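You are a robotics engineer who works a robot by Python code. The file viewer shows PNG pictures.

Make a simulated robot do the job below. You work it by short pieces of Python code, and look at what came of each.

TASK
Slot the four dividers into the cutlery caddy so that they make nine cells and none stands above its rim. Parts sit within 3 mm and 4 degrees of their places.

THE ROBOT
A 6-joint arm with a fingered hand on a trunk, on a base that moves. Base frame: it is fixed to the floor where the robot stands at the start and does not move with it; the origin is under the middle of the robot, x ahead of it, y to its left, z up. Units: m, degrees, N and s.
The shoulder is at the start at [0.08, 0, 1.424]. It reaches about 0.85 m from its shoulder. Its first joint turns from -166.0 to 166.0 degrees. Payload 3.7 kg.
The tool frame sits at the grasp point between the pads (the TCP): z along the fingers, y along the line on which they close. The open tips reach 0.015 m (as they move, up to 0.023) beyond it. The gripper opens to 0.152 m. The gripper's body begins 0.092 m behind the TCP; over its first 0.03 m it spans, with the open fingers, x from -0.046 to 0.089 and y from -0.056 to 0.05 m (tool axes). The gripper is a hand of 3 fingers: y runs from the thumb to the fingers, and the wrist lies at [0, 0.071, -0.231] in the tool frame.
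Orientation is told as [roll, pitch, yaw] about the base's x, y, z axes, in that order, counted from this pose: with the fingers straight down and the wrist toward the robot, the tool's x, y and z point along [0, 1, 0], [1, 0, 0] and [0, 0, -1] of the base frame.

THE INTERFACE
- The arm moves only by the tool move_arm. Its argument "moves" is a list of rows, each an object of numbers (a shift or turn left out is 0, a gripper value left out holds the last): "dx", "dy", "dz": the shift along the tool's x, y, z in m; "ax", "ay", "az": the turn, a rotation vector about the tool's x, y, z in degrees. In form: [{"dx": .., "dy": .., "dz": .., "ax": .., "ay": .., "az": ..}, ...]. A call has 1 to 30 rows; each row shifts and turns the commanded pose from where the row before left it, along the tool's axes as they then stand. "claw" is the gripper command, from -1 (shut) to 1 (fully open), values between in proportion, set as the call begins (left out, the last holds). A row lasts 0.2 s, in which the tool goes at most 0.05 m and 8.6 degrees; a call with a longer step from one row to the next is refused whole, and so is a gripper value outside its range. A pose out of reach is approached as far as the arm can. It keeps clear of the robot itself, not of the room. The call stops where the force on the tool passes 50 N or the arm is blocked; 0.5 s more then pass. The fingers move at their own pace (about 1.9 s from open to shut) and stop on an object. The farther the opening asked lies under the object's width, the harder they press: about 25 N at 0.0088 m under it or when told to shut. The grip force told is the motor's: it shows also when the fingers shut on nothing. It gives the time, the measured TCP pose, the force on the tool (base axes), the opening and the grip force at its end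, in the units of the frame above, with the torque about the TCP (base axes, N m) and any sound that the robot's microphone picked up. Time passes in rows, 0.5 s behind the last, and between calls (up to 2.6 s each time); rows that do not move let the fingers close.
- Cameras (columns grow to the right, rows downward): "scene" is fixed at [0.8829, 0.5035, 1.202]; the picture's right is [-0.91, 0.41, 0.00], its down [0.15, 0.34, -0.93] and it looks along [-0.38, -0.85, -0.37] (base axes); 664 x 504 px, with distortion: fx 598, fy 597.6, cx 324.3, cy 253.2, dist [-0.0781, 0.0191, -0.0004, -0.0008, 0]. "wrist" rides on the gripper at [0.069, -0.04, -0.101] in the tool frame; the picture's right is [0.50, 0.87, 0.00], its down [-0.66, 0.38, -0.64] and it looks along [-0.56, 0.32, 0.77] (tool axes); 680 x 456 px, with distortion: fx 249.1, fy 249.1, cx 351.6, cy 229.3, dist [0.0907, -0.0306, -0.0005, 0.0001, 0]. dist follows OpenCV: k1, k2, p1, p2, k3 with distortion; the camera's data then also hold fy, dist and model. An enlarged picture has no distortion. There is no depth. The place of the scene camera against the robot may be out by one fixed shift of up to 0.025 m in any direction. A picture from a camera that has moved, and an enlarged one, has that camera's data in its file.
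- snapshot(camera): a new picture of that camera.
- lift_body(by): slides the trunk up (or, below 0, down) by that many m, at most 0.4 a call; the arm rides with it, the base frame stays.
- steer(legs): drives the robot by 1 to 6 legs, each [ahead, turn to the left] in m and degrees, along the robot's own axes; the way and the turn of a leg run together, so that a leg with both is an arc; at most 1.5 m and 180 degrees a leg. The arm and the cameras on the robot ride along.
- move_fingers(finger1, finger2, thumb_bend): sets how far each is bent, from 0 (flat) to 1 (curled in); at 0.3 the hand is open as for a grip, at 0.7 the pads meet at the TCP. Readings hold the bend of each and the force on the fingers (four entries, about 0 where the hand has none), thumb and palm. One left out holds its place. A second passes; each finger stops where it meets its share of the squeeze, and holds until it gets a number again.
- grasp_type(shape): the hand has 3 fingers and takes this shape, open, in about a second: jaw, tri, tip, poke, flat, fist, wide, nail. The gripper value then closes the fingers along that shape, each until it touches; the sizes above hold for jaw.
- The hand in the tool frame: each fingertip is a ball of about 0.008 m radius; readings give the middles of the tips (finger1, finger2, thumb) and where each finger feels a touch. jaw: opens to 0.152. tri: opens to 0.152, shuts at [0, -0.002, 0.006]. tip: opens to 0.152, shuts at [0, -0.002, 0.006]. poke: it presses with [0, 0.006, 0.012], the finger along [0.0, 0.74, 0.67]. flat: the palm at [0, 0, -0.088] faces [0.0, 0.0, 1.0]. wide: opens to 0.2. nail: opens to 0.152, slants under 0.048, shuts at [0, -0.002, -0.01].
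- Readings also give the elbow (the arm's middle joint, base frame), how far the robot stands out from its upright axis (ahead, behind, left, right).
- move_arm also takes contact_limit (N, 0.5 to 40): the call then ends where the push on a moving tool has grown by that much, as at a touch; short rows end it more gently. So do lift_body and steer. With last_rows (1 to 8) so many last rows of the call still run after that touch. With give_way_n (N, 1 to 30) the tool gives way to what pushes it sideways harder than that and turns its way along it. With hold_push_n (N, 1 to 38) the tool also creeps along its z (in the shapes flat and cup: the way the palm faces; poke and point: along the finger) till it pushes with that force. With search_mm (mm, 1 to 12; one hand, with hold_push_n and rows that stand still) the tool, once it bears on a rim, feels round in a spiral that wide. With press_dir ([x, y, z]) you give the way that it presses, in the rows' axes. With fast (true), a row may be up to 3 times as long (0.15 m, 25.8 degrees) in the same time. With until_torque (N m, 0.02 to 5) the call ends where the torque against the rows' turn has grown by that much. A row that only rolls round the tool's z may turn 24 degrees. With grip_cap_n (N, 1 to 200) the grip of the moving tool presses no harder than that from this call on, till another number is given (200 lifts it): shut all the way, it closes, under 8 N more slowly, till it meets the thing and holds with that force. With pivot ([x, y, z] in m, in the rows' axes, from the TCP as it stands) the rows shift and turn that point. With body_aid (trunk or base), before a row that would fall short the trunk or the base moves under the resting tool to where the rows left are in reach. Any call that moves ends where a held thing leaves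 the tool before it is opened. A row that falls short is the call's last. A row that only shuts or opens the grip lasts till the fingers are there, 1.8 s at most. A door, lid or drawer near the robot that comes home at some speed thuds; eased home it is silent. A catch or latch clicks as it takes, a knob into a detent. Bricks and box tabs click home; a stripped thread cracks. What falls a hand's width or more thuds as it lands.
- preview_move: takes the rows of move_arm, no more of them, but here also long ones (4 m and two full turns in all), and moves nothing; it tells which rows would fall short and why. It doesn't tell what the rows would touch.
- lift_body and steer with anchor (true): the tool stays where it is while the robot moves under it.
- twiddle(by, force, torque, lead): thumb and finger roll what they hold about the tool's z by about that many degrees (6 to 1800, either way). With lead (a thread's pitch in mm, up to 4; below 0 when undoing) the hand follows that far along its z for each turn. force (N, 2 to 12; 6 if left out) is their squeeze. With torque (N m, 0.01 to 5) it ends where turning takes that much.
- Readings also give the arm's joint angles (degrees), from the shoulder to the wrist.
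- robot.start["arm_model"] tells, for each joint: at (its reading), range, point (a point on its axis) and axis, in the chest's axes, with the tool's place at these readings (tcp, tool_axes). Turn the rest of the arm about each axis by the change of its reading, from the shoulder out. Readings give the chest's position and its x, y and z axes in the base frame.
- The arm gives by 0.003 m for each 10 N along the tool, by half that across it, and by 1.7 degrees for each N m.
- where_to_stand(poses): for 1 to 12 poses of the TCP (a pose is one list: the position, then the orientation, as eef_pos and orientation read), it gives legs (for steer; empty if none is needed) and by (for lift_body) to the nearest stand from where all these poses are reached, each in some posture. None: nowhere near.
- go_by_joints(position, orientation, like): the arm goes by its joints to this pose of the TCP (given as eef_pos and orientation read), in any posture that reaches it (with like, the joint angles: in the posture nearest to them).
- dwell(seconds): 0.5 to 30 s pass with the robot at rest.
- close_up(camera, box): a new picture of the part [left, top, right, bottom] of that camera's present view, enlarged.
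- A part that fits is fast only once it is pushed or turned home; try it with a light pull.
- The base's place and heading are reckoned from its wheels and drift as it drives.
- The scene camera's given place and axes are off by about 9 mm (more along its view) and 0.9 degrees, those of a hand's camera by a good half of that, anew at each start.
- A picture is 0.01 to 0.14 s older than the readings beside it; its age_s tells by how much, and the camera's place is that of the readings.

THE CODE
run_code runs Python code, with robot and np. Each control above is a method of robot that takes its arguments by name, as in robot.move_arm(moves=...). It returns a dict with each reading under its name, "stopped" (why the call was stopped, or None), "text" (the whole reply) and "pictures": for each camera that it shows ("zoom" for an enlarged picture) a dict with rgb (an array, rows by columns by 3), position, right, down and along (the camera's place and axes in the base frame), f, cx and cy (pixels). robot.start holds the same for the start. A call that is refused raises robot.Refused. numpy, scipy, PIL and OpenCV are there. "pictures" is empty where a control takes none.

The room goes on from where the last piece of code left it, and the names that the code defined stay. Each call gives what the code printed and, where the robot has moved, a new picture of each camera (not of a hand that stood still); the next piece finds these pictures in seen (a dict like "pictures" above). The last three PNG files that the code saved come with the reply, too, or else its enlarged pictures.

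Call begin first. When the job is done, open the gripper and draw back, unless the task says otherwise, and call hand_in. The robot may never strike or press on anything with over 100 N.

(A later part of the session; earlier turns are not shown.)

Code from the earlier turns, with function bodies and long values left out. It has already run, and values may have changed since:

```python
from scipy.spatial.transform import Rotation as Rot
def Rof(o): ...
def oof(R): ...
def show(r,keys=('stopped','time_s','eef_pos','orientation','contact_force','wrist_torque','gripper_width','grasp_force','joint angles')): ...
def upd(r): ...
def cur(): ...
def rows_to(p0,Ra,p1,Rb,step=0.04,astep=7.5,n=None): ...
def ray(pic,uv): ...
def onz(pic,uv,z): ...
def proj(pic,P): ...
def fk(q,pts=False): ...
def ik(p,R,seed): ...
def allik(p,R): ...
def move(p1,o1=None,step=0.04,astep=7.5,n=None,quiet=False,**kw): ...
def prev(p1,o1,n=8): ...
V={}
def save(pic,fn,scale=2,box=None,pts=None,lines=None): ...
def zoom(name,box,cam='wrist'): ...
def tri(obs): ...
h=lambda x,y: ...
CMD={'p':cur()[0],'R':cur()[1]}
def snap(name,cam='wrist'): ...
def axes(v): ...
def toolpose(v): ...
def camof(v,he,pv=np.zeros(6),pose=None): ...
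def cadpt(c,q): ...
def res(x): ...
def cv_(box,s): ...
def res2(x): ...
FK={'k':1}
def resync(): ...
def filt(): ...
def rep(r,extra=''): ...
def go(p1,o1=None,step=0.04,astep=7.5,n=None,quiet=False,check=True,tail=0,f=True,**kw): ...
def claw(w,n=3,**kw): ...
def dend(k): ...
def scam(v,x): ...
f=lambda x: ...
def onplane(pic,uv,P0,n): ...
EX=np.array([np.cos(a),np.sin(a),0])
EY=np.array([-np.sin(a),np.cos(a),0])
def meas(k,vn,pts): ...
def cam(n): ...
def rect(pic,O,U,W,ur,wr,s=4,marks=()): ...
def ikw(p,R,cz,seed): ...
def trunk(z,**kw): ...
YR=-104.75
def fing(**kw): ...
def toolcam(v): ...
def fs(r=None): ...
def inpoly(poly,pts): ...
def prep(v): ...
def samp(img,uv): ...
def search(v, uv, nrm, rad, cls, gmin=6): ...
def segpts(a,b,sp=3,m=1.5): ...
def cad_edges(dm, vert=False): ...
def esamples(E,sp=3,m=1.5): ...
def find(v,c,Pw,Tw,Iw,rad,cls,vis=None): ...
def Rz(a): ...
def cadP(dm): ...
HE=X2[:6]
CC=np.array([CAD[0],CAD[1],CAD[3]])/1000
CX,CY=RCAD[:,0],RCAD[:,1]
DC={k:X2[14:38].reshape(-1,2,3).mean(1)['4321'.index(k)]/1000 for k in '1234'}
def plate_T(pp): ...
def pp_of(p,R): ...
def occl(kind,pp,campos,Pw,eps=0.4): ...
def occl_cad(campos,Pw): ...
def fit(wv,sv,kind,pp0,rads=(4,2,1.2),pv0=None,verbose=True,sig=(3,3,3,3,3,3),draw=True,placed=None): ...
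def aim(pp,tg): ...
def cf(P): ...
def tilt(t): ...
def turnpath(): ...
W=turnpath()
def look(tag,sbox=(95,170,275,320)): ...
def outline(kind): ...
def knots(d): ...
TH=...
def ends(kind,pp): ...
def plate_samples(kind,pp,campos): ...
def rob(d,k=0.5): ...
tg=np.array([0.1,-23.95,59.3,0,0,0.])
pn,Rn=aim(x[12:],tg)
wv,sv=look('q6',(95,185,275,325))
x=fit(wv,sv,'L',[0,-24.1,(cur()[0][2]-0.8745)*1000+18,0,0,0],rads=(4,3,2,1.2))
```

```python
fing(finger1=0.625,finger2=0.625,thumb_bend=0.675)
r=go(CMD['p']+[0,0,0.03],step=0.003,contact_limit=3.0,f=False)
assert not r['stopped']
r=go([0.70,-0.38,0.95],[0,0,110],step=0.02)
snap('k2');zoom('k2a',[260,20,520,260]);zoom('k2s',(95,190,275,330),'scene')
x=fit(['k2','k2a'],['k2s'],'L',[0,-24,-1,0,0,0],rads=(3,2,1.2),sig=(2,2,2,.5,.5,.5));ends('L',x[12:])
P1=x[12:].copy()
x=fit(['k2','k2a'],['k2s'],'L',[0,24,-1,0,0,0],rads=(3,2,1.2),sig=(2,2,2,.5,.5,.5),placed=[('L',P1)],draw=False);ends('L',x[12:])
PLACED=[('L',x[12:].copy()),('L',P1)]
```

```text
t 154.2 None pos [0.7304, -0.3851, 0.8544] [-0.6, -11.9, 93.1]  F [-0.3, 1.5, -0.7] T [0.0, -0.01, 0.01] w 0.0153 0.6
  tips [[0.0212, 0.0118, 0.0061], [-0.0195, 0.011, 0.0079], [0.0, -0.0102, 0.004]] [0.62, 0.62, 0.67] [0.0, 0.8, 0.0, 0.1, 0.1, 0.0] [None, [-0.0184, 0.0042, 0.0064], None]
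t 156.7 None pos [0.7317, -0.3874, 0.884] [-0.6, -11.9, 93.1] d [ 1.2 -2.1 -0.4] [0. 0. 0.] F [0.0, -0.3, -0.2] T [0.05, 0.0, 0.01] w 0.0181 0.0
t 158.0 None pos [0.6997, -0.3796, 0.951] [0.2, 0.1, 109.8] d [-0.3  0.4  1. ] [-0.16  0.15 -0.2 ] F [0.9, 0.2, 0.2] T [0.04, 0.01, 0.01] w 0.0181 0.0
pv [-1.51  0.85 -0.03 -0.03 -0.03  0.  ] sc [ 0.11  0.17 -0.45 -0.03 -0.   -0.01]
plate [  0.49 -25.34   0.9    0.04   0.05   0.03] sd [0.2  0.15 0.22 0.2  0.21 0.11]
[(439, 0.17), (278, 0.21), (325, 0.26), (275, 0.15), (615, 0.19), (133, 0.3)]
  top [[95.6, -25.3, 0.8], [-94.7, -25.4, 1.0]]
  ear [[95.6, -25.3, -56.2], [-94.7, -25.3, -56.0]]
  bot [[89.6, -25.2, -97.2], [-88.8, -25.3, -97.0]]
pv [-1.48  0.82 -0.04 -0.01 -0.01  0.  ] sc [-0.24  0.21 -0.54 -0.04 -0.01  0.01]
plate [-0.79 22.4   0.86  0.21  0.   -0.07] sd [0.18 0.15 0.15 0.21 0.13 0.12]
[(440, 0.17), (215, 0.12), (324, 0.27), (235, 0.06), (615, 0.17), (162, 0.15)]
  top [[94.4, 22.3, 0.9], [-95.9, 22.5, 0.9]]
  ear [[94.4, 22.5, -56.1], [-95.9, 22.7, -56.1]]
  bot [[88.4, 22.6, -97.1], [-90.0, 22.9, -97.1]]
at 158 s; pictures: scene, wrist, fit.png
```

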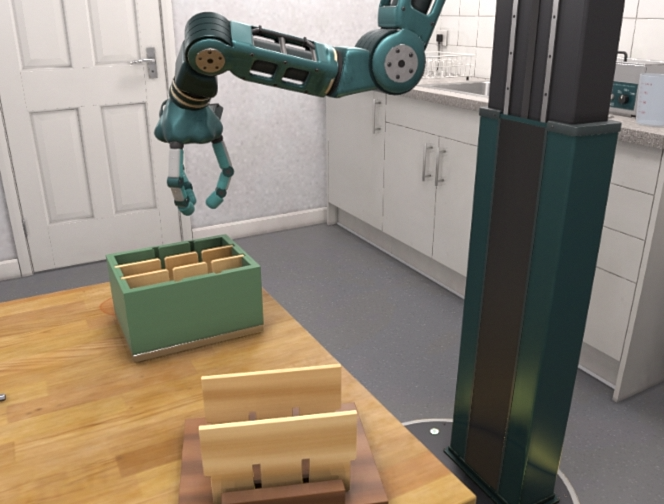

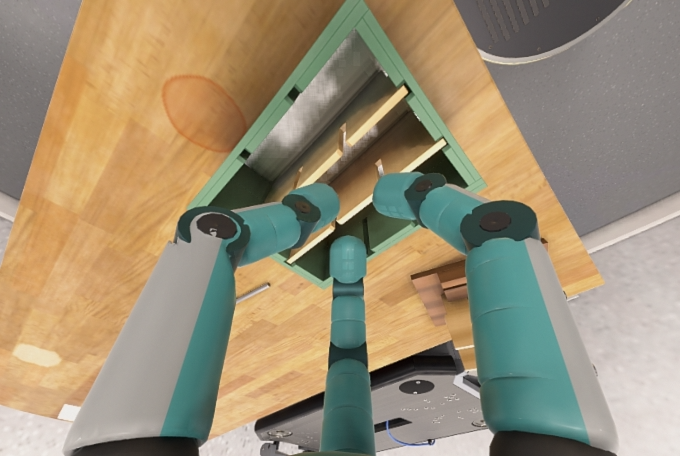

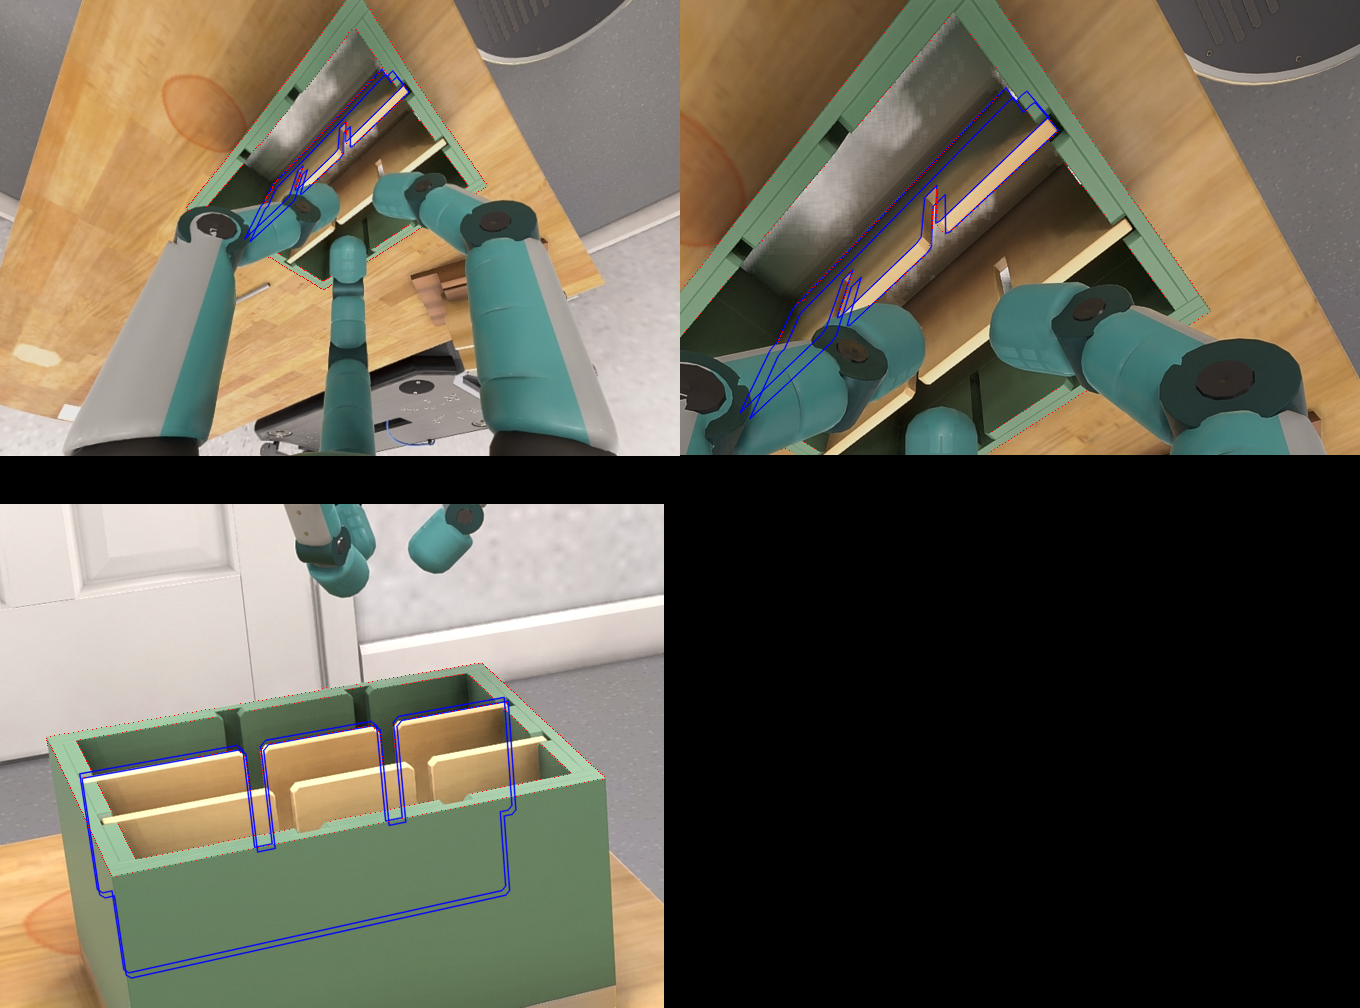

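```python
TOP={'front':False}
def plate_samples(kind,pp,campos):
    p,R=plate_T(pp);c=R.T@(campos-p)*1000;ol=outline(kind);sg=np.sign(c[1]);E=[];far=np.linalg.norm(c)>500 and TOP['front']
    for a,b in zip(ol,np.roll(ol,-1,0)):
        t=(b-a)/np.linalg.norm(b-a);no=np.array([-t[1],0,t[0]])
        A=np.array([a[0],0,a[1]]);B=np.array([b[0],0,b[1]]);y=np.array([0,sg*TH/2,0])
        if np.linalg.norm(b-a)<3.9: continue
        if (c-A)@no>0 and not (far and no[2]>0.7 and abs(c[1])>500): E.append((A-y,B-y,y/3))
        else: E.append((A+y,B+y,-no))
    for a,b,pr in zip(ol,np.roll(ol,-1,0),np.roll(ol,1,0)):
        t=(b-a)/np.linalg.norm(b-a);t0=(a-pr)/np.linalg.norm(a-pr);A=np.array([a[0],0,a[1]])
        f1=(c-A)@[-t[1],0,t[0]]>0;f0=(c-A)@[-t0[1],0,t0[0]]>0
        if f1!=f0 and t0[0]*t[1]-t0[1]*t[0]<0:
            i=np.array([t[0],0,t[1]]) if f1 else -np.array([t0[0],0,t0[1]])
            E.append((A-[0,2.4,0],A+[0,2.4,0],i))
    return esamples(E,1.5,1.0)
x=fit(['k2','k2a'],['k2s'],'L',[0,-24,-1,0,0,0],rads=(2,1.2),sig=(2,2,2,.5,.5,.5),placed=[('L',np.array([0,23.6,-1,0,0,0]))]);ends('L',x[12:])
P1=x[12:].copy()
x=fit(['k2','k2a'],['k2s'],'L',[0,24,-1,0,0,0],rads=(2,1.2),sig=(2,2,2,.5,.5,.5),placed=[('L',P1)],draw=False);ends('L',x[12:])
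PLACED=[('L',x[12:].copy()),('L',P1)]
```

```text
pv [-1.48  0.76 -0.16  0.03 -0.02  0.  ] sc [-0.09  0.12 -0.46 -0.03 -0.01  0.  ]
plate [  0.39 -24.92  -1.03   0.03   0.02  -0.05] sd [0.28 0.15 0.2  0.21 0.21 0.11]
[(437, 0.16), (272, 0.16), (323, 0.26), (243, 0.14), (615, 0.16), (123, 0.15)]
  top [[95.5, -25.0, -1.1], [-94.8, -24.8, -1.0]]
  ear [[95.5, -25.0, -58.1], [-94.8, -24.8, -58.0]]
  bot [[89.6, -24.9, -99.1], [-88.9, -24.8, -99.0]]
pv [-1.47  0.77 -0.14  0.03 -0.01  0.  ] sc [-0.17  0.09 -0.53 -0.04 -0.01  0.01]
plate [-0.34 23.38 -1.02  0.03  0.01 -0.07] sd [0.17 0.15 0.15 0.21 0.14 0.13]
[(439, 0.17), (211, 0.12), (324, 0.27), (232, 0.06), (615, 0.16), (149, 0.11)]
  top [[94.8, 23.3, -1.0], [-95.5, 23.5, -1.0]]
  ear [[94.8, 23.3, -58.0], [-95.5, 23.5, -58.0]]
  bot [[88.9, 23.3, -99.0], [-89.6, 23.5, -99.0]]
at 158 s; pictures: fit.png
```

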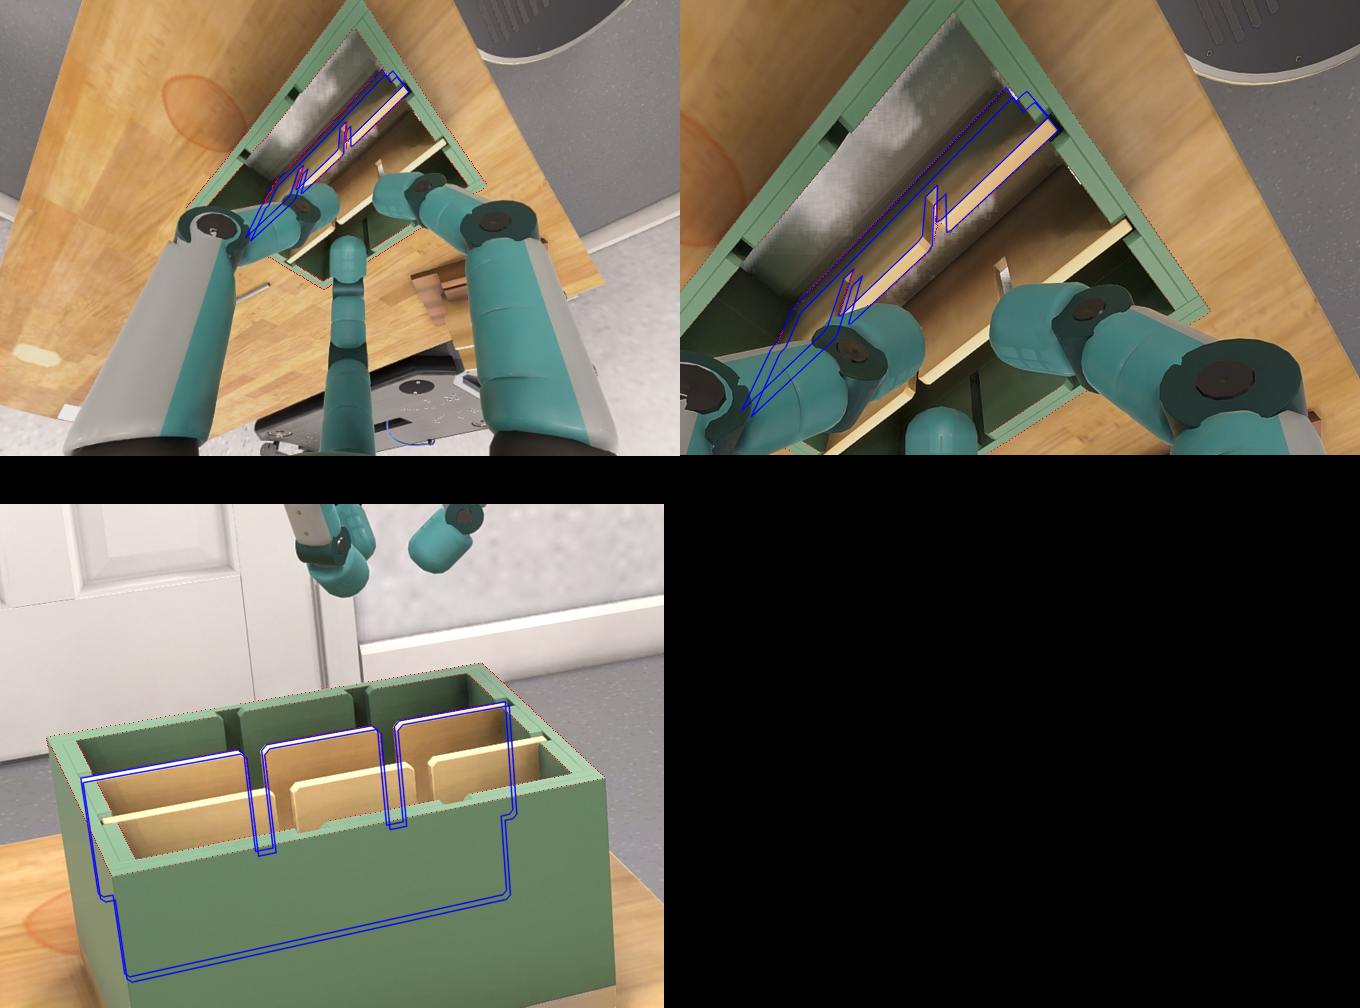

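```python
go(W[-1][0],W[-1][1],step=0.03)
r1=[];pa,Ra=CMD['p'],CMD['R']
for p_,R_,_,_ in W[-2::-1]:
    r1+=rows_to(pa,Ra,p_,R_,n=1);pa,Ra=p_,R_
t=robot.preview_move(moves=r1)['text'];print(t);assert t.startswith('every')
r=upd(robot.move_arm(moves=r1));rep(r);assert not r['stopped']
CMD['p'],CMD['R']=W[0][0].copy(),W[0][1].copy();FK['k']=1;filt()
G=DC['2'].copy()
go([*(G-0.002*EY)[:2],0.97],[0,0,YR],step=0.03)
trunk(1.42)
fing(finger1=0.635,finger2=0.635,thumb_bend=0.63)
go([*(G-0.002*EY)[:2],0.885],[0,0,YR],step=0.01)
OC=occl_cad
def rackfit(tag,k):
    global occl_cad
    snap(tag);zoom(tag+'a',[300,0,530,154]);zoom(tag+'b',[225,170,455,324])
    pp0=pp_of(DC[k],Rz(-14.75));occl_cad=lambda c,P:P[:,2]<0.795
    try: x=fit([tag,tag+'a',tag+'b'],[],'S',pp0,rads=(3,2,1.2),sig=(2,2,.3,2,.2,1))
    finally: occl_cad=OC
    c=camof(V[tag],HE,x[:6]);p,R=toolpose(V[tag]);p=p+x[:3]/1000;R=Rot.from_rotvec(np.radians(x[3:6])).as_matrix()@R
    pl,Rl=plate_T(x[12:]);print('in tool',(R.T@(pl-p)*1000).round(1),Rot.from_matrix(np.diag([1,-1,-1.])@R.T@Rl).as_euler('xyz',degrees=True).round(2));return x
x=rackfit('g2','2')
```

```text
t 159.2 None pos [0.7353, -0.3205, 1.0039] [0.1, 0.0, 93.5] d [ 0.3 -0.5 -1.1] [-0.01  0.1   0.  ] F [-1.2, 0.2, 0.0] T [-0.01, 0.04, 0.01] w 0.0181 0.0
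every row is in reach
fingertips at the last pose, as now bent (base frame): [[0.751, -0.137, 0.999], [0.713, -0.127, 0.998], [0.739, -0.107, 0.999]]
t 165.3 None pos [0.7365, -0.1219, 1.0062] [0.0, 0.2, -104.9]  F [-0.7, 0.6, 0.3] T [0.01, 0.01, 0.0] w 0.0181 0.1
t 166.7 None pos [0.707, -0.011, 0.9702] [0.1, 0.0, -104.8] d [0.2 1.3 0.2] [-0.03 -0.1  -0.05] F [0.4, -1.1, 0.8] T [-0.02, 0.0, 0.01] w 0.0181 0.0
t 167.9 None pos [0.7061, -0.0106, 0.9195] [0.1, 0.1, -104.8] [0.2129, -0.2872, 1.4199] F [-0.3, 0.0, -0.1] T [0.01, 0.0, 0.0] w 0.0181 0.0
t 168.8 None pos [0.7059, -0.0106, 0.919] [0.1, 0.1, -104.7]  F [0.6, 0.4, 0.1] T [0.0, -0.02, -0.01] w 0.0223 0.1
  tips [[0.0191, 0.011, 0.0061], [-0.0199, 0.0102, 0.0068], [-0.0001, -0.0211, 0.0061]] [0.63, 0.63, 0.63] [0.1, 0.0, 0.0, 0.0, 0.0, 0.1] None
t 170.0 None pos [0.7081, -0.0121, 0.8837] [0.1, 0.0, -104.7] d [ 1.3  0.2 -1.3] [-0.03 -0.1   0.05] F [1.0, 0.0, 1.0] T [0.02, 0.04, 0.02] w 0.0223 0.0
pv [-0.43  0.09  0.64  0.19  0.06 -0.17] sc [ 0.  0. -0. -0. -0. -0.]
plate [ -6.32 349.95  -1.14  -0.13  -0.04 -18.41] sd [0.78 0.81 0.29 0.36 0.17 0.17]
[(90, 0.13), (216, 0.23), (0, 0), (91, 0.24), (0, 0), (116, 0.22)]
in tool [-0.7 -1.3 23.3] [-0.32 -0.05 -0.03]
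at 170 s; pictures: scene, wrist, fit.png
```

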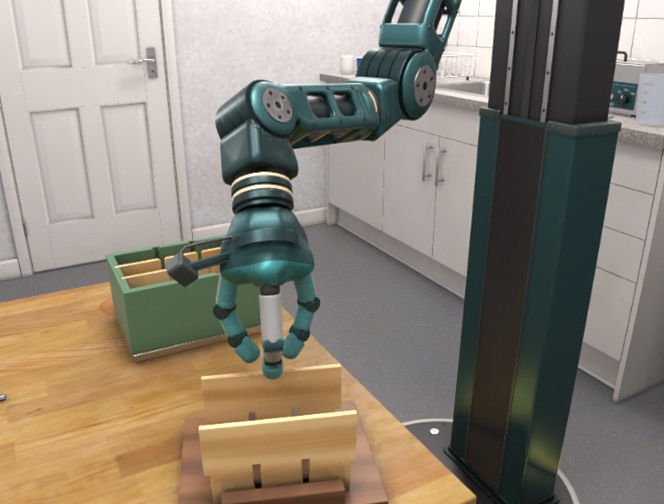

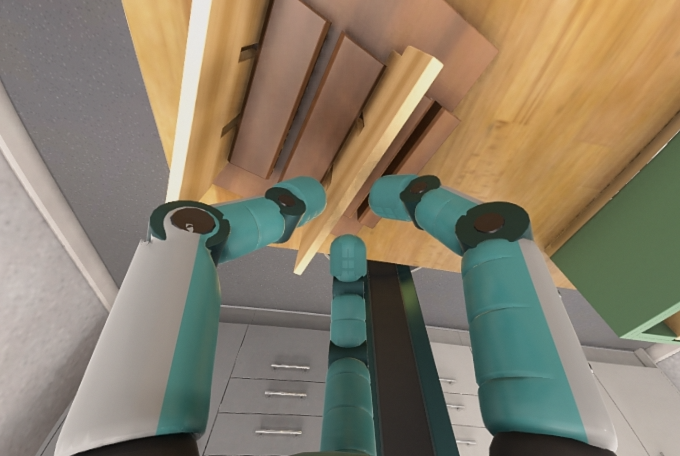

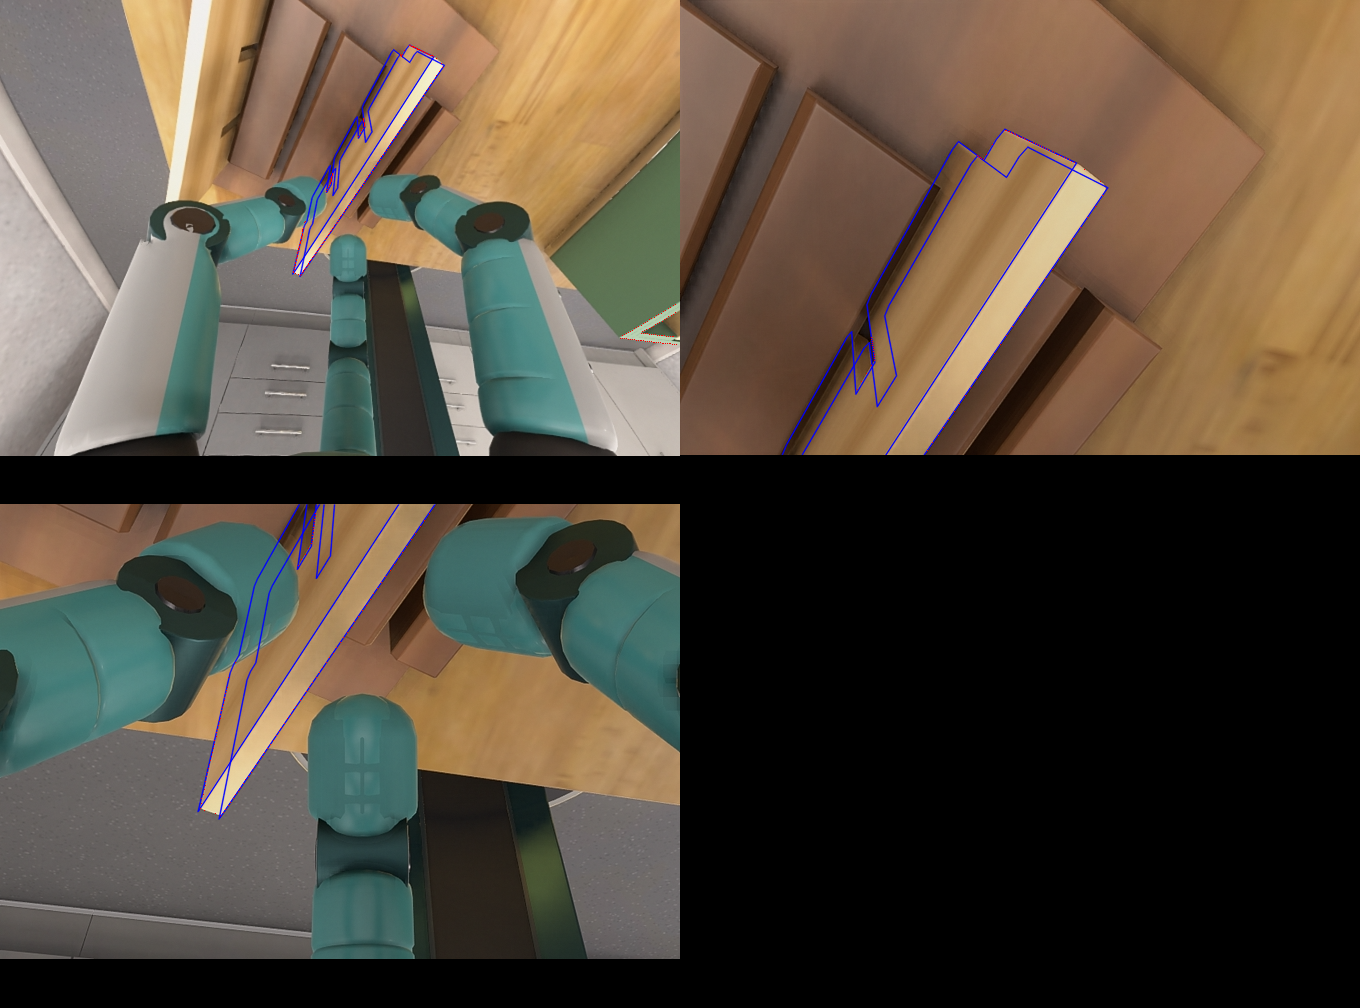

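```python
r=go(CMD['p']-0.0005*EX+0.0005*EY-[0,0,0.026],step=0.003,contact_limit=3.0,f=False);fs()
assert not r['stopped']
fing(finger1=0.65,finger2=0.65)
fing(thumb_bend=0.695)
fing(thumb_bend=0.712)
fing(finger1=0.667,finger2=0.667)
zoom('w3',[260,130,460,290]);save(V['w3'],'w3.png',1)
```

```text
t 172.2 None pos [0.7065, -0.0101, 0.8586] [0.1, 0.0, -104.7] d [-0.3  1.5 -0.1] [-0.02 -0.07  0.04] F [0.7, -0.1, -0.2] T [0.01, -0.03, 0.0] w 0.0223 0.1
  tips [[0.0191, 0.011, 0.0061], [-0.0199, 0.0102, 0.0068], [-0.0001, -0.0211, 0.0061]] [0.0, 0.0, 0.0, 0.1, 0.0, 0.1] None None
t 173.0 None pos [0.7065, -0.0101, 0.8588] [0.1, 0.0, -104.7]  F [0.1, -0.4, -0.5] T [0.03, -0.04, 0.01] w 0.0192 0.1
  tips [[0.0164, 0.0097, 0.0054], [-0.0161, 0.0089, 0.0074], [-0.0001, -0.0211, 0.0061]] [0.65, 0.65, 0.63] [0.1, 0.0, 0.0, 0.1, 0.0, 0.1] None
t 174.3 None pos [0.7065, -0.0101, 0.8586] [0.1, 0.0, -104.7]  F [-0.4, 0.1, 0.0] T [-0.01, -0.02, 0.0] w 0.0097 4.8
  tips [[0.0164, 0.0097, 0.0054], [-0.0154, 0.009, 0.0068], [0.0001, -0.0102, 0.0053]] [0.65, 0.65, 0.69] [2.3, 2.6, 0.0, 0.0, 5.0, 0.0] [[0.0157, 0.0018, 0.0061], [-0.0159, 0.002, 0.006], [-0.0005, -0.0035, 0.0055]]
t 175.1 None pos [0.7066, -0.0102, 0.8591] [0.1, 0.0, -104.8]  F [0.2, 0.6, 0.6] T [-0.03, -0.01, -0.01] w 0.0087 13.2
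  tips [[0.0162, 0.009, 0.0073], [-0.0156, 0.0086, 0.0068], [-0.0006, -0.0084, 0.0067]] [0.64, 0.64, 0.7] [7.0, 6.4, 0.0, 0.0, 13.0, 0.0] [[0.0166, 0.0033, 0.0083], [-0.0157, 0.0038, 0.0067], [-0.0001, -0.0025, 0.0069]]
t 176.4 None pos [0.7054, -0.0096, 0.8597] [0.1, 0.1, -104.7]  F [0.4, -0.6, 0.3] T [0.02, 0.0, -0.02] w 0.0083 7.7
  tips [[0.0144, 0.009, 0.007], [-0.0146, 0.0091, 0.0074], [-0.0001, -0.0098, 0.0071]] [0.65, 0.65, 0.7] [4.4, 3.1, 0.1, 0.1, 7.4, 0.1] [[0.0156, 0.0021, 0.0075], [-0.0156, 0.0018, 0.007], [-0.0002, -0.0045, 0.0076]]
at 176 s; pictures: scene, wrist, w3.png
```

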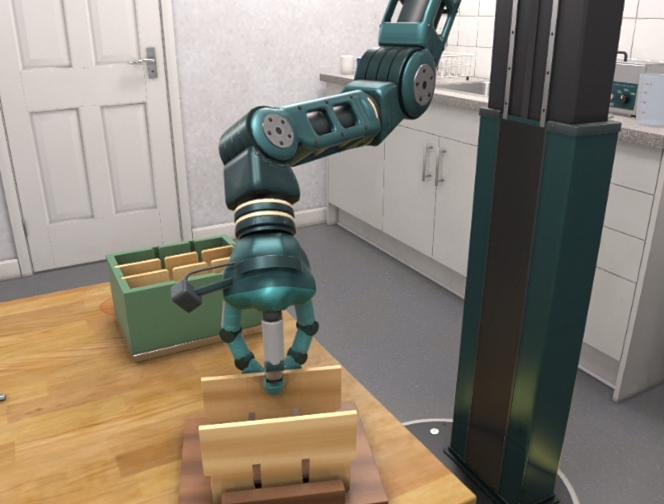

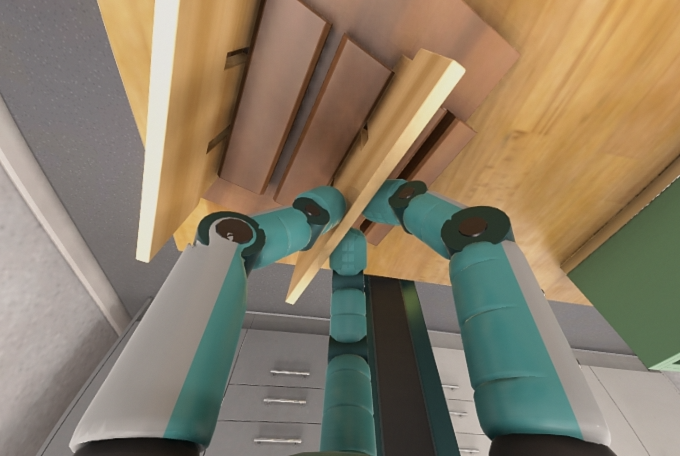

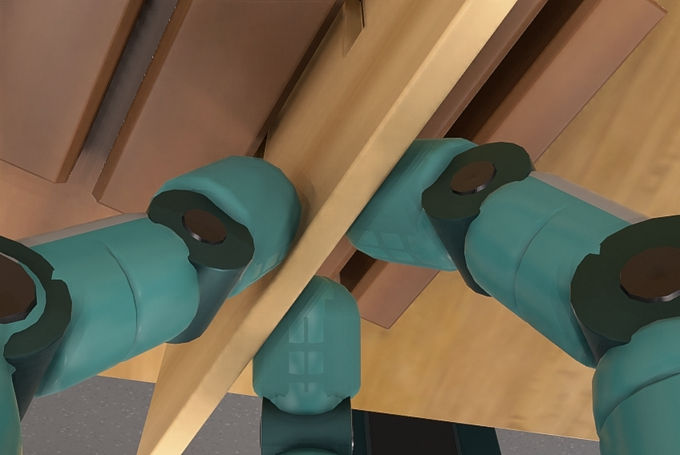

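```python
r=fing(thumb_bend=0.725)
r=upd(robot.dwell(seconds=1));rep(r);fs()
```

```text
t 177.3 None pos [0.7061, -0.0104, 0.8576] [0.1, 0.0, -104.8]  F [-1.4, -0.2, 0.1] T [-0.09, 0.02, -0.05] w 0.0079 21.6
  tips [[0.0157, 0.0089, 0.0057], [-0.0152, 0.0083, 0.0071], [-0.0007, -0.007, 0.004]] [0.65, 0.65, 0.69] [11.0, 10.4, 0.0, 0.0, 20.8, 0.1] [[0.0157, 0.0045, 0.005], [-0.0162, 0.0037, 0.0061], [0.0001, -0.0015, 0.0055]]
t 178.3 None pos [0.7062, -0.0103, 0.8574] [0.1, 0.0, -104.8]  F [0.3, -1.0, 0.2] T [-0.05, 0.01, -0.06] w 0.0079 21.2
  tips [[0.0157, 0.0089, 0.0057], [-0.0166, 0.009, 0.0059], [-0.0007, -0.007, 0.004]] [11.1, 10.2, 0.0, 0.0, 21.0, 0.0] [[0.0157, 0.0034, 0.0064], [-0.0159, 0.0042, 0.006], [0.0004, -0.0024, 0.005]] [-0.09, -0.56, -0.1]
at 178 s; pictures: scene, wrist
```

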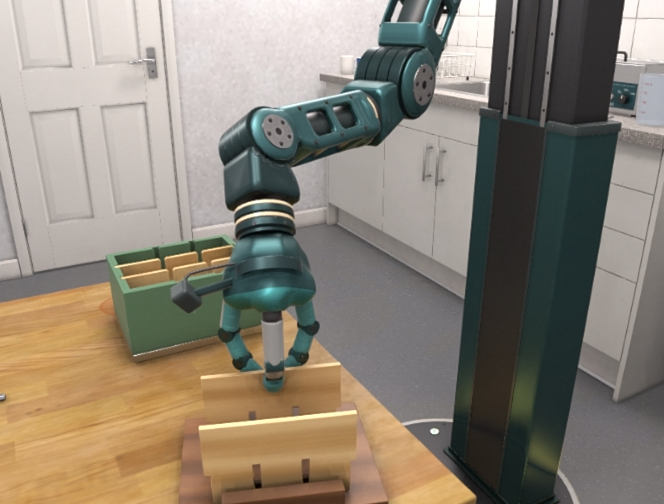

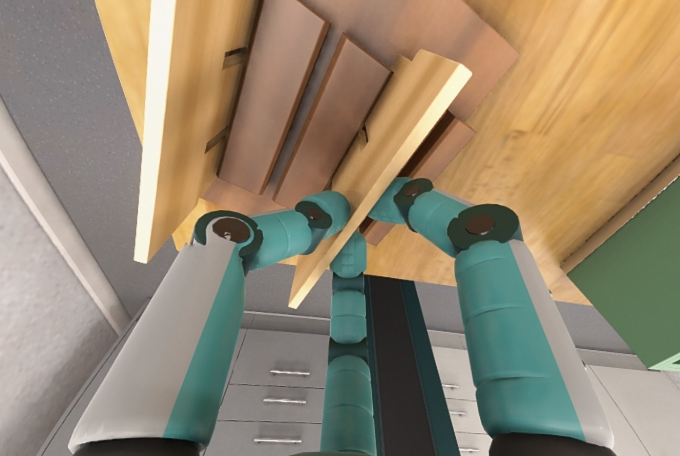

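```python
p=CMD['p'].copy();p[2]=0.897
r=go(p,step=0.004,contact_limit=6.0);fs()
assert not r['stopped']
p[2]=0.965;r=go(p,step=0.01);fs()
trunk(1.45)
go([0.72,-0.25,0.99],[0,0,-125],step=0.02,astep=4)
T=CC-0.045*CX
r=go([T[0],T[1],0.98],[0,0,-176.5],step=0.02,astep=4,tail=2);fs();print(r['joint angles'])
wv,sv=look('s1',(110,160,290,310))
p,R=cur()
Rp=R@Rot.from_euler('x',9,degrees=True).as_matrix()@np.diag([1,-1,-1.])
pp0=pp_of(p+R@np.array([0,0.002,-0.003]),Rp);print(pp0)
x=fit(wv,sv,'S',pp0,rads=(10,7,4,2,1.2),sig=(3,3,3,5,3,3));ends('S',x[12:])
```

```text
t 180.7 None pos [0.706, -0.0117, 0.8979] [0.1, 0.1, -104.7] d [-0.8 -0.1  0.9] [ 0.08 -0.1   0.04] F [0.1, 0.8, -0.5] T [0.0, -0.01, -0.01] w 0.0079 21.8
  tips [[0.0157, 0.0089, 0.0057], [-0.0166, 0.009, 0.0059], [-0.0007, -0.007, 0.004]] [10.8, 11.0, 0.0, 0.0, 21.8, 0.0] [[0.0162, 0.0039, 0.0057], [-0.0153, 0.0037, 0.0057], [0.0003, -0.0018, 0.0051]] None
t 182.5 None pos [0.7066, -0.0091, 0.9646] [0.1, 0.1, -104.7] d [-0.2  2.5 -0.4] [ 0.06 -0.08  0.03] F [0.7, 0.9, 0.5] T [0.01, -0.02, -0.02] w 0.0078 21.7
  tips [[0.0157, 0.0089, 0.0057], [-0.0166, 0.009, 0.0059], [-0.0007, -0.007, 0.004]] [10.8, 11.0, 0.0, 0.1, 21.8, 0.0] [[0.0168, 0.0024, 0.0054], [-0.0158, 0.0039, 0.0064], [0.0001, -0.0013, 0.005]] None
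t 183.5 None pos [0.7067, -0.0106, 0.995] [0.1, 0.0, -104.7] [0.2127, -0.2876, 1.4475] F [0.6, -0.3, -1.2] T [-0.02, -0.03, 0.02] w 0.0078 21.7
t 186.4 None pos [0.7195, -0.2488, 0.9888] [-0.2, -0.2, -124.9] d [-0.5  1.2 -1.2] [-0.05  0.28  0.1 ] F [0.5, 0.4, -0.4] T [0.0, 0.03, 0.0] w 0.0078 21.9
t 189.5 None pos [0.6916, -0.3604, 0.9786] [0.1, 0.3, -176.3] d [ 1.6  0.1 -1.4] [-0.08 -0.31  0.2 ] F [-0.9, 0.3, -0.8] T [0.01, 0.02, -0.01] w 0.0074 21.5
  tips [[0.0157, 0.0089, 0.0057], [-0.0166, 0.009, 0.0059], [-0.0007, -0.007, 0.004]] [11.0, 11.0, 0.0, 0.0, 22.0, 0.1] [[0.0157, 0.0034, 0.0062], [-0.0162, 0.0044, 0.0056], [-0.0005, -0.0019, 0.0046]] [-0.43, -0.56, -0.35]
[16.0, 9.1, 0.0, 109.2, 11.5, -79.6, 164.4]
[-45.42765547  -0.03921036 119.59606386   9.29998617  -0.10133054 -89.78570286]
pv [-0.74 -0.35 -1.85  0.01 -0.03  0.04] sc [-0.1  -0.15 -1.08 -0.05  0.03  0.02]
plate [-45.27  -0.44 119.73   4.32   1.14 -89.63] sd [0.3  0.33 0.21 0.12 0.16 0.09]
[(236, 0.16), (332, 0.29), (77, 0.27), (184, 0.14), (40, 0.52), (121, 0.27), (577, 0.16), (328, 0.15)]
  top [[-44.7, -75.6, 118.2], [-45.9, 74.7, 121.2]]
  ear [[-40.4, -74.4, 61.4], [-41.6, 75.8, 64.4]]
  bot [[-37.4, -67.6, 20.7], [-38.5, 70.7, 23.4]]
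at 190 s; pictures: scene, wrist, fit.png
```

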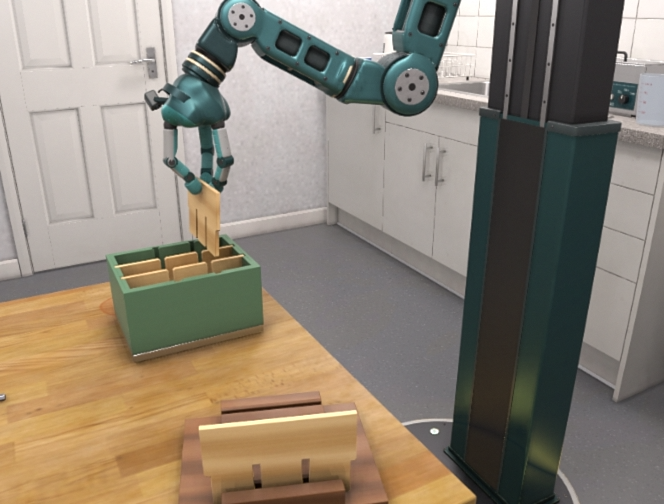

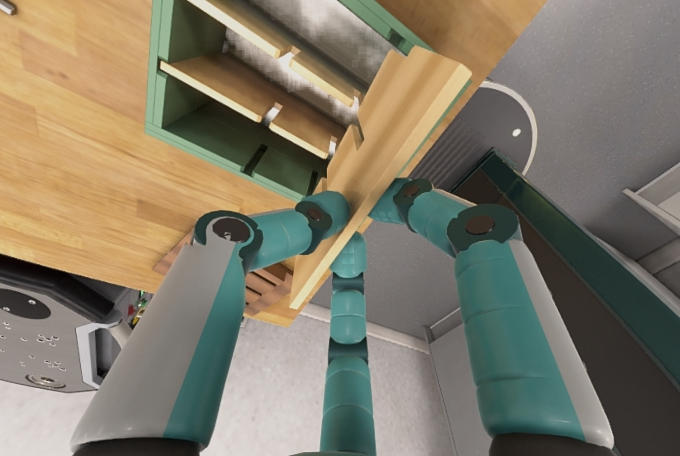

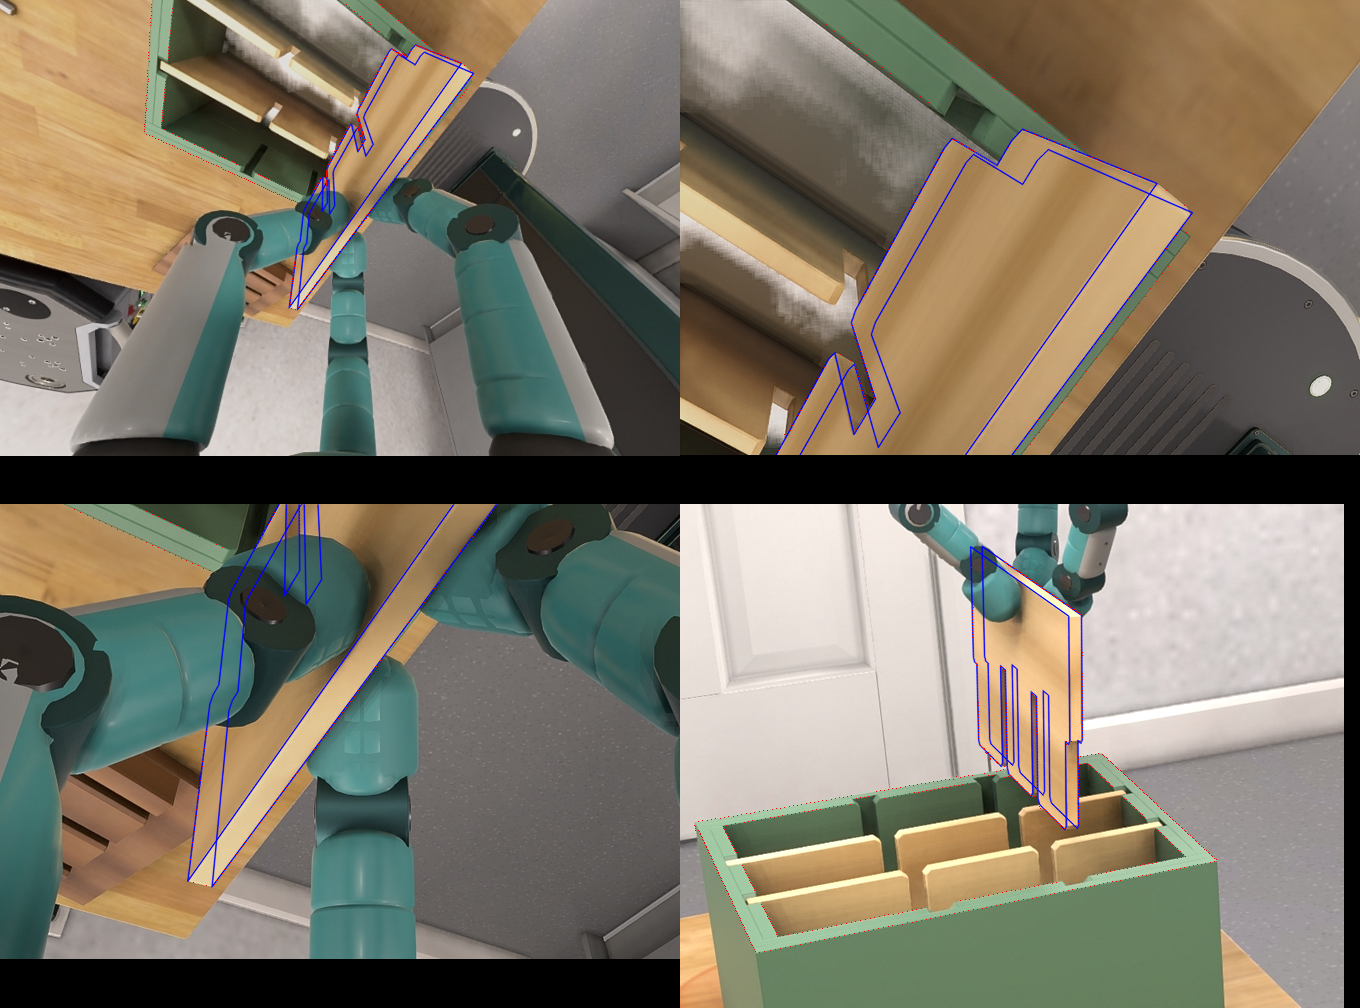

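```python
tg=np.array([-38.15,-0.5,103,0,0,-90.]);pn,Rn=aim(x[12:],tg);print(pn,oof(Rn))
print(robot.preview_move(moves=rows_to(CMD['p'],CMD['R'],pn,Rn,n=4)+rows_to(pn,Rn,pn-[0,0,0.10],Rn,n=8))['text'])
r=go(pn,Rn,n=8,tail=2,f=False);print(r['joint angles'])
wv,sv=look('s2',(110,170,290,310))
x=fit(wv,sv,'S',tg,rads=(5,3,2,1.2));ends('S',x[12:])
```

```text
[ 0.69729497 -0.36012313  0.96293838] [   1.18562116   -4.25121775 -176.91932905]
every row is in reach
fingertips at the last pose, as now bent (base frame): [[0.688, -0.376, 0.857], [0.687, -0.344, 0.857], [0.704, -0.359, 0.858]]
t 191.6 None pos [0.6991, -0.3595, 0.9628] [0.9, -4.2, -176.8] d [ 1.8  0.6 -0.1] [ 0.29 -0.04  0.1 ] F [-1.3, 0.5, -0.3] T [-0.03, -0.03, -0.02] w 0.0074 22.1
[14.2, 12.2, 0.0, 102.4, 8.5, -79.7, 165.4]
pv [-0.42  1.21 -0.97  0.14 -0.01  0.01] sc [-0.1  -0.02 -0.44 -0.03  0.01  0.01]
plate [-37.93  -0.3  103.72   0.01   0.41 -89.97] sd [0.28 0.27 0.21 0.12 0.14 0.09]
[(271, 0.16), (323, 0.26), (74, 0.41), (184, 0.22), (57, 0.23), (109, 0.27), (552, 0.16), (349, 0.14)]
  top [[-37.9, -75.4, 103.2], [-38.0, 74.8, 104.3]]
  ear [[-37.9, -75.0, 46.2], [-38.0, 75.3, 47.3]]
  bot [[-37.9, -68.8, 5.2], [-38.0, 69.6, 6.2]]
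at 192 s; pictures: scene, wrist, fit.png
```

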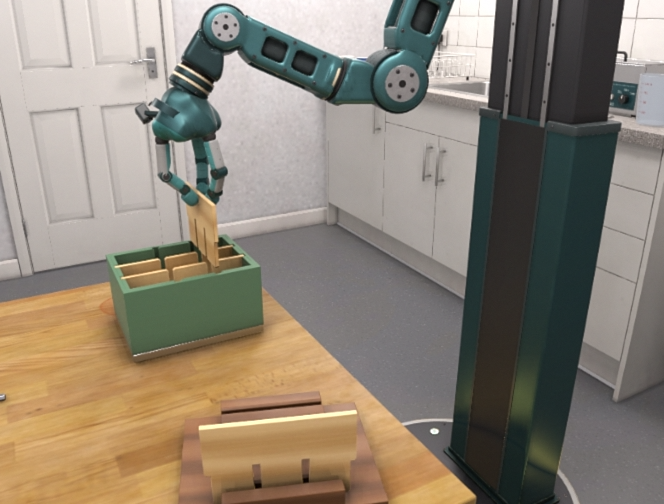

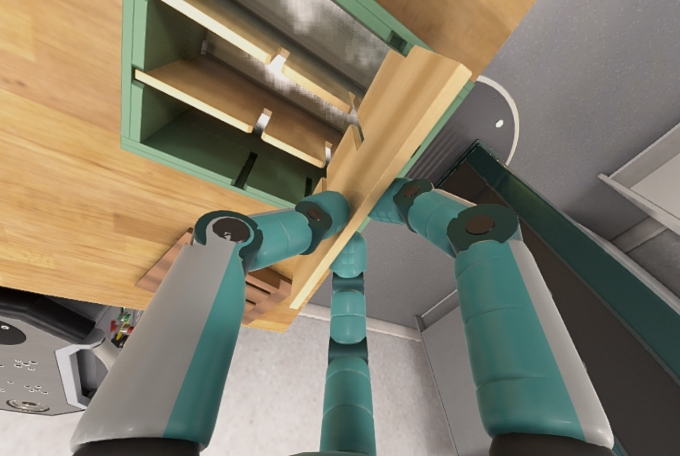

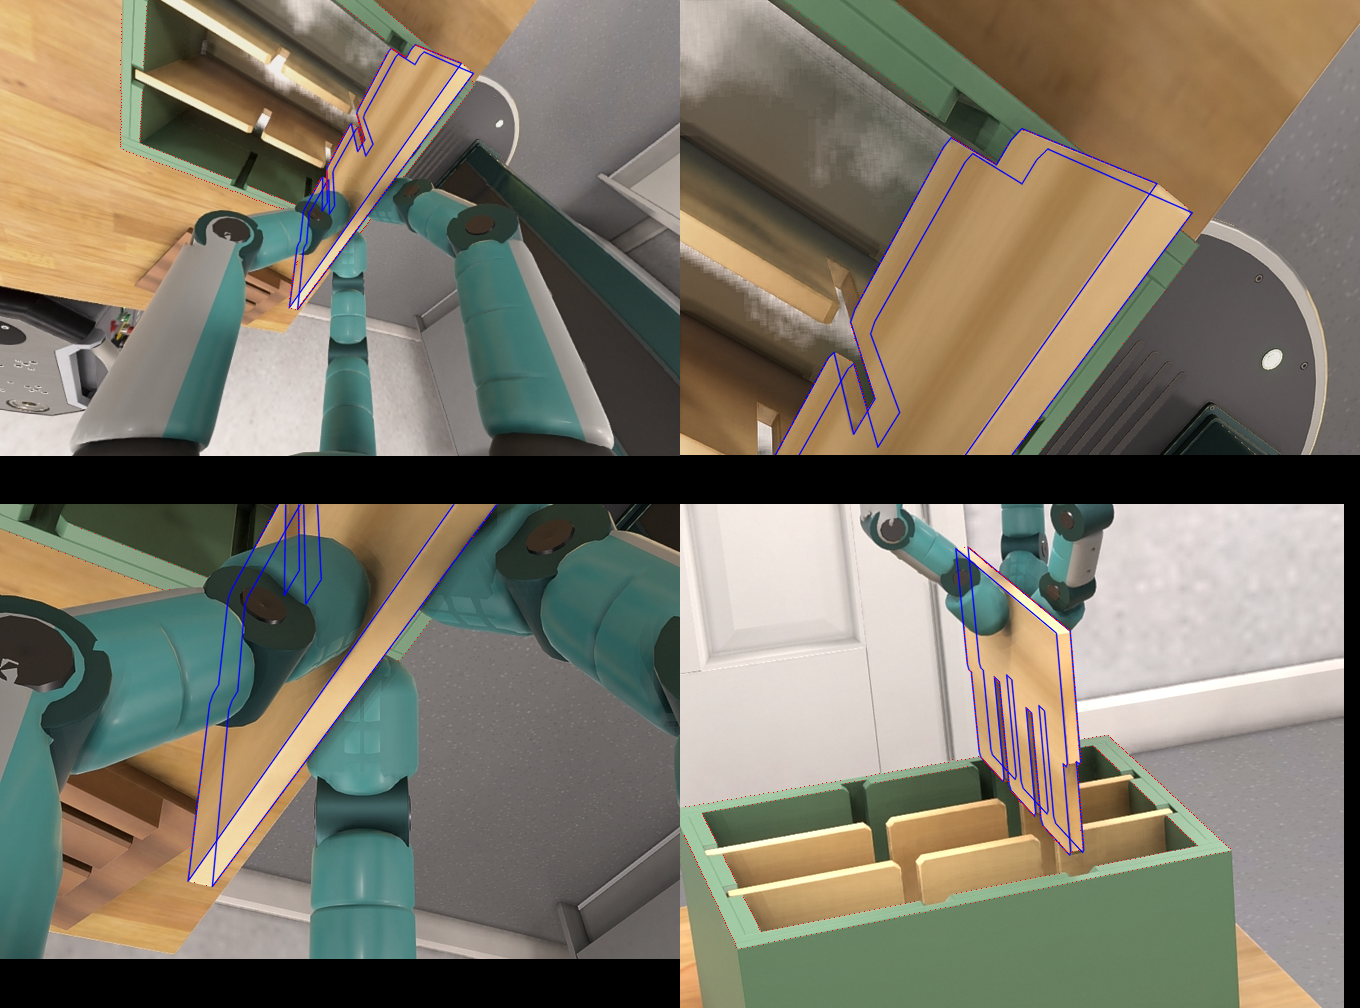

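```python
tg=np.array([-38.15,-0.5,102,0,0,-90.]);pn,Rn=aim(x[12:],tg)
go(pn,Rn,n=2,f=False)
r=go(pn-[0,0,0.041],step=0.002,contact_limit=3.0,f=False,tail=2);fs()
wv,sv=look('s3',(100,190,280,325))
x=fit(wv,sv,'S',[-38.15,-0.5,61,0,0,-90],rads=(4,3,2,1.2));ends('S',x[12:])
```

```text
t 192.1 None pos [0.6983, -0.36, 0.9612] [1.1, -4.4, -176.8] d [ 1.2  0.4 -0. ] [0.48 0.17 0.15] F [0.6, 0.7, -0.3] T [0.02, -0.01, -0.03] w 0.0074 22.1
t 196.9 None pos [0.6969, -0.3583, 0.9209] [1.1, -4.4, -176.8] d [-0.2  2.1  0.7] [0.48 0.17 0.15] F [0.1, 0.0, -0.7] T [0.01, 0.01, -0.02] w 0.0074 22.9
  tips [[0.0157, 0.0089, 0.0057], [-0.0166, 0.009, 0.0059], [-0.0007, -0.007, 0.004]] [11.2, 11.0, 0.0, 0.0, 22.1, 0.0] [[0.0153, 0.0027, 0.0057], [-0.0157, 0.0037, 0.0053], [-0.0004, -0.003, 0.0055]] [0.29, 0.08, -0.53]
pv [-1.42  0.88 -0.24  0.    0.05  0.  ] sc [ 0.28 -0.14 -0.42 -0.02  0.01 -0.01]
plate [-39.32   0.3   60.59  -0.21  -0.06 -89.98] sd [0.26 0.18 0.25 0.14 0.15 0.09]
[(278, 0.22), (296, 0.28), (89, 0.58), (177, 0.16), (36, 0.35), (103, 0.19), (569, 0.16), (220, 0.2)]
  top [[-39.3, -74.9, 60.7], [-39.3, 75.4, 60.5]]
  ear [[-39.5, -74.9, 3.7], [-39.6, 75.4, 3.5]]
  bot [[-39.7, -69.0, -37.3], [-39.7, 69.4, -37.5]]
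at 197 s; pictures: scene, wrist, fit.png
```

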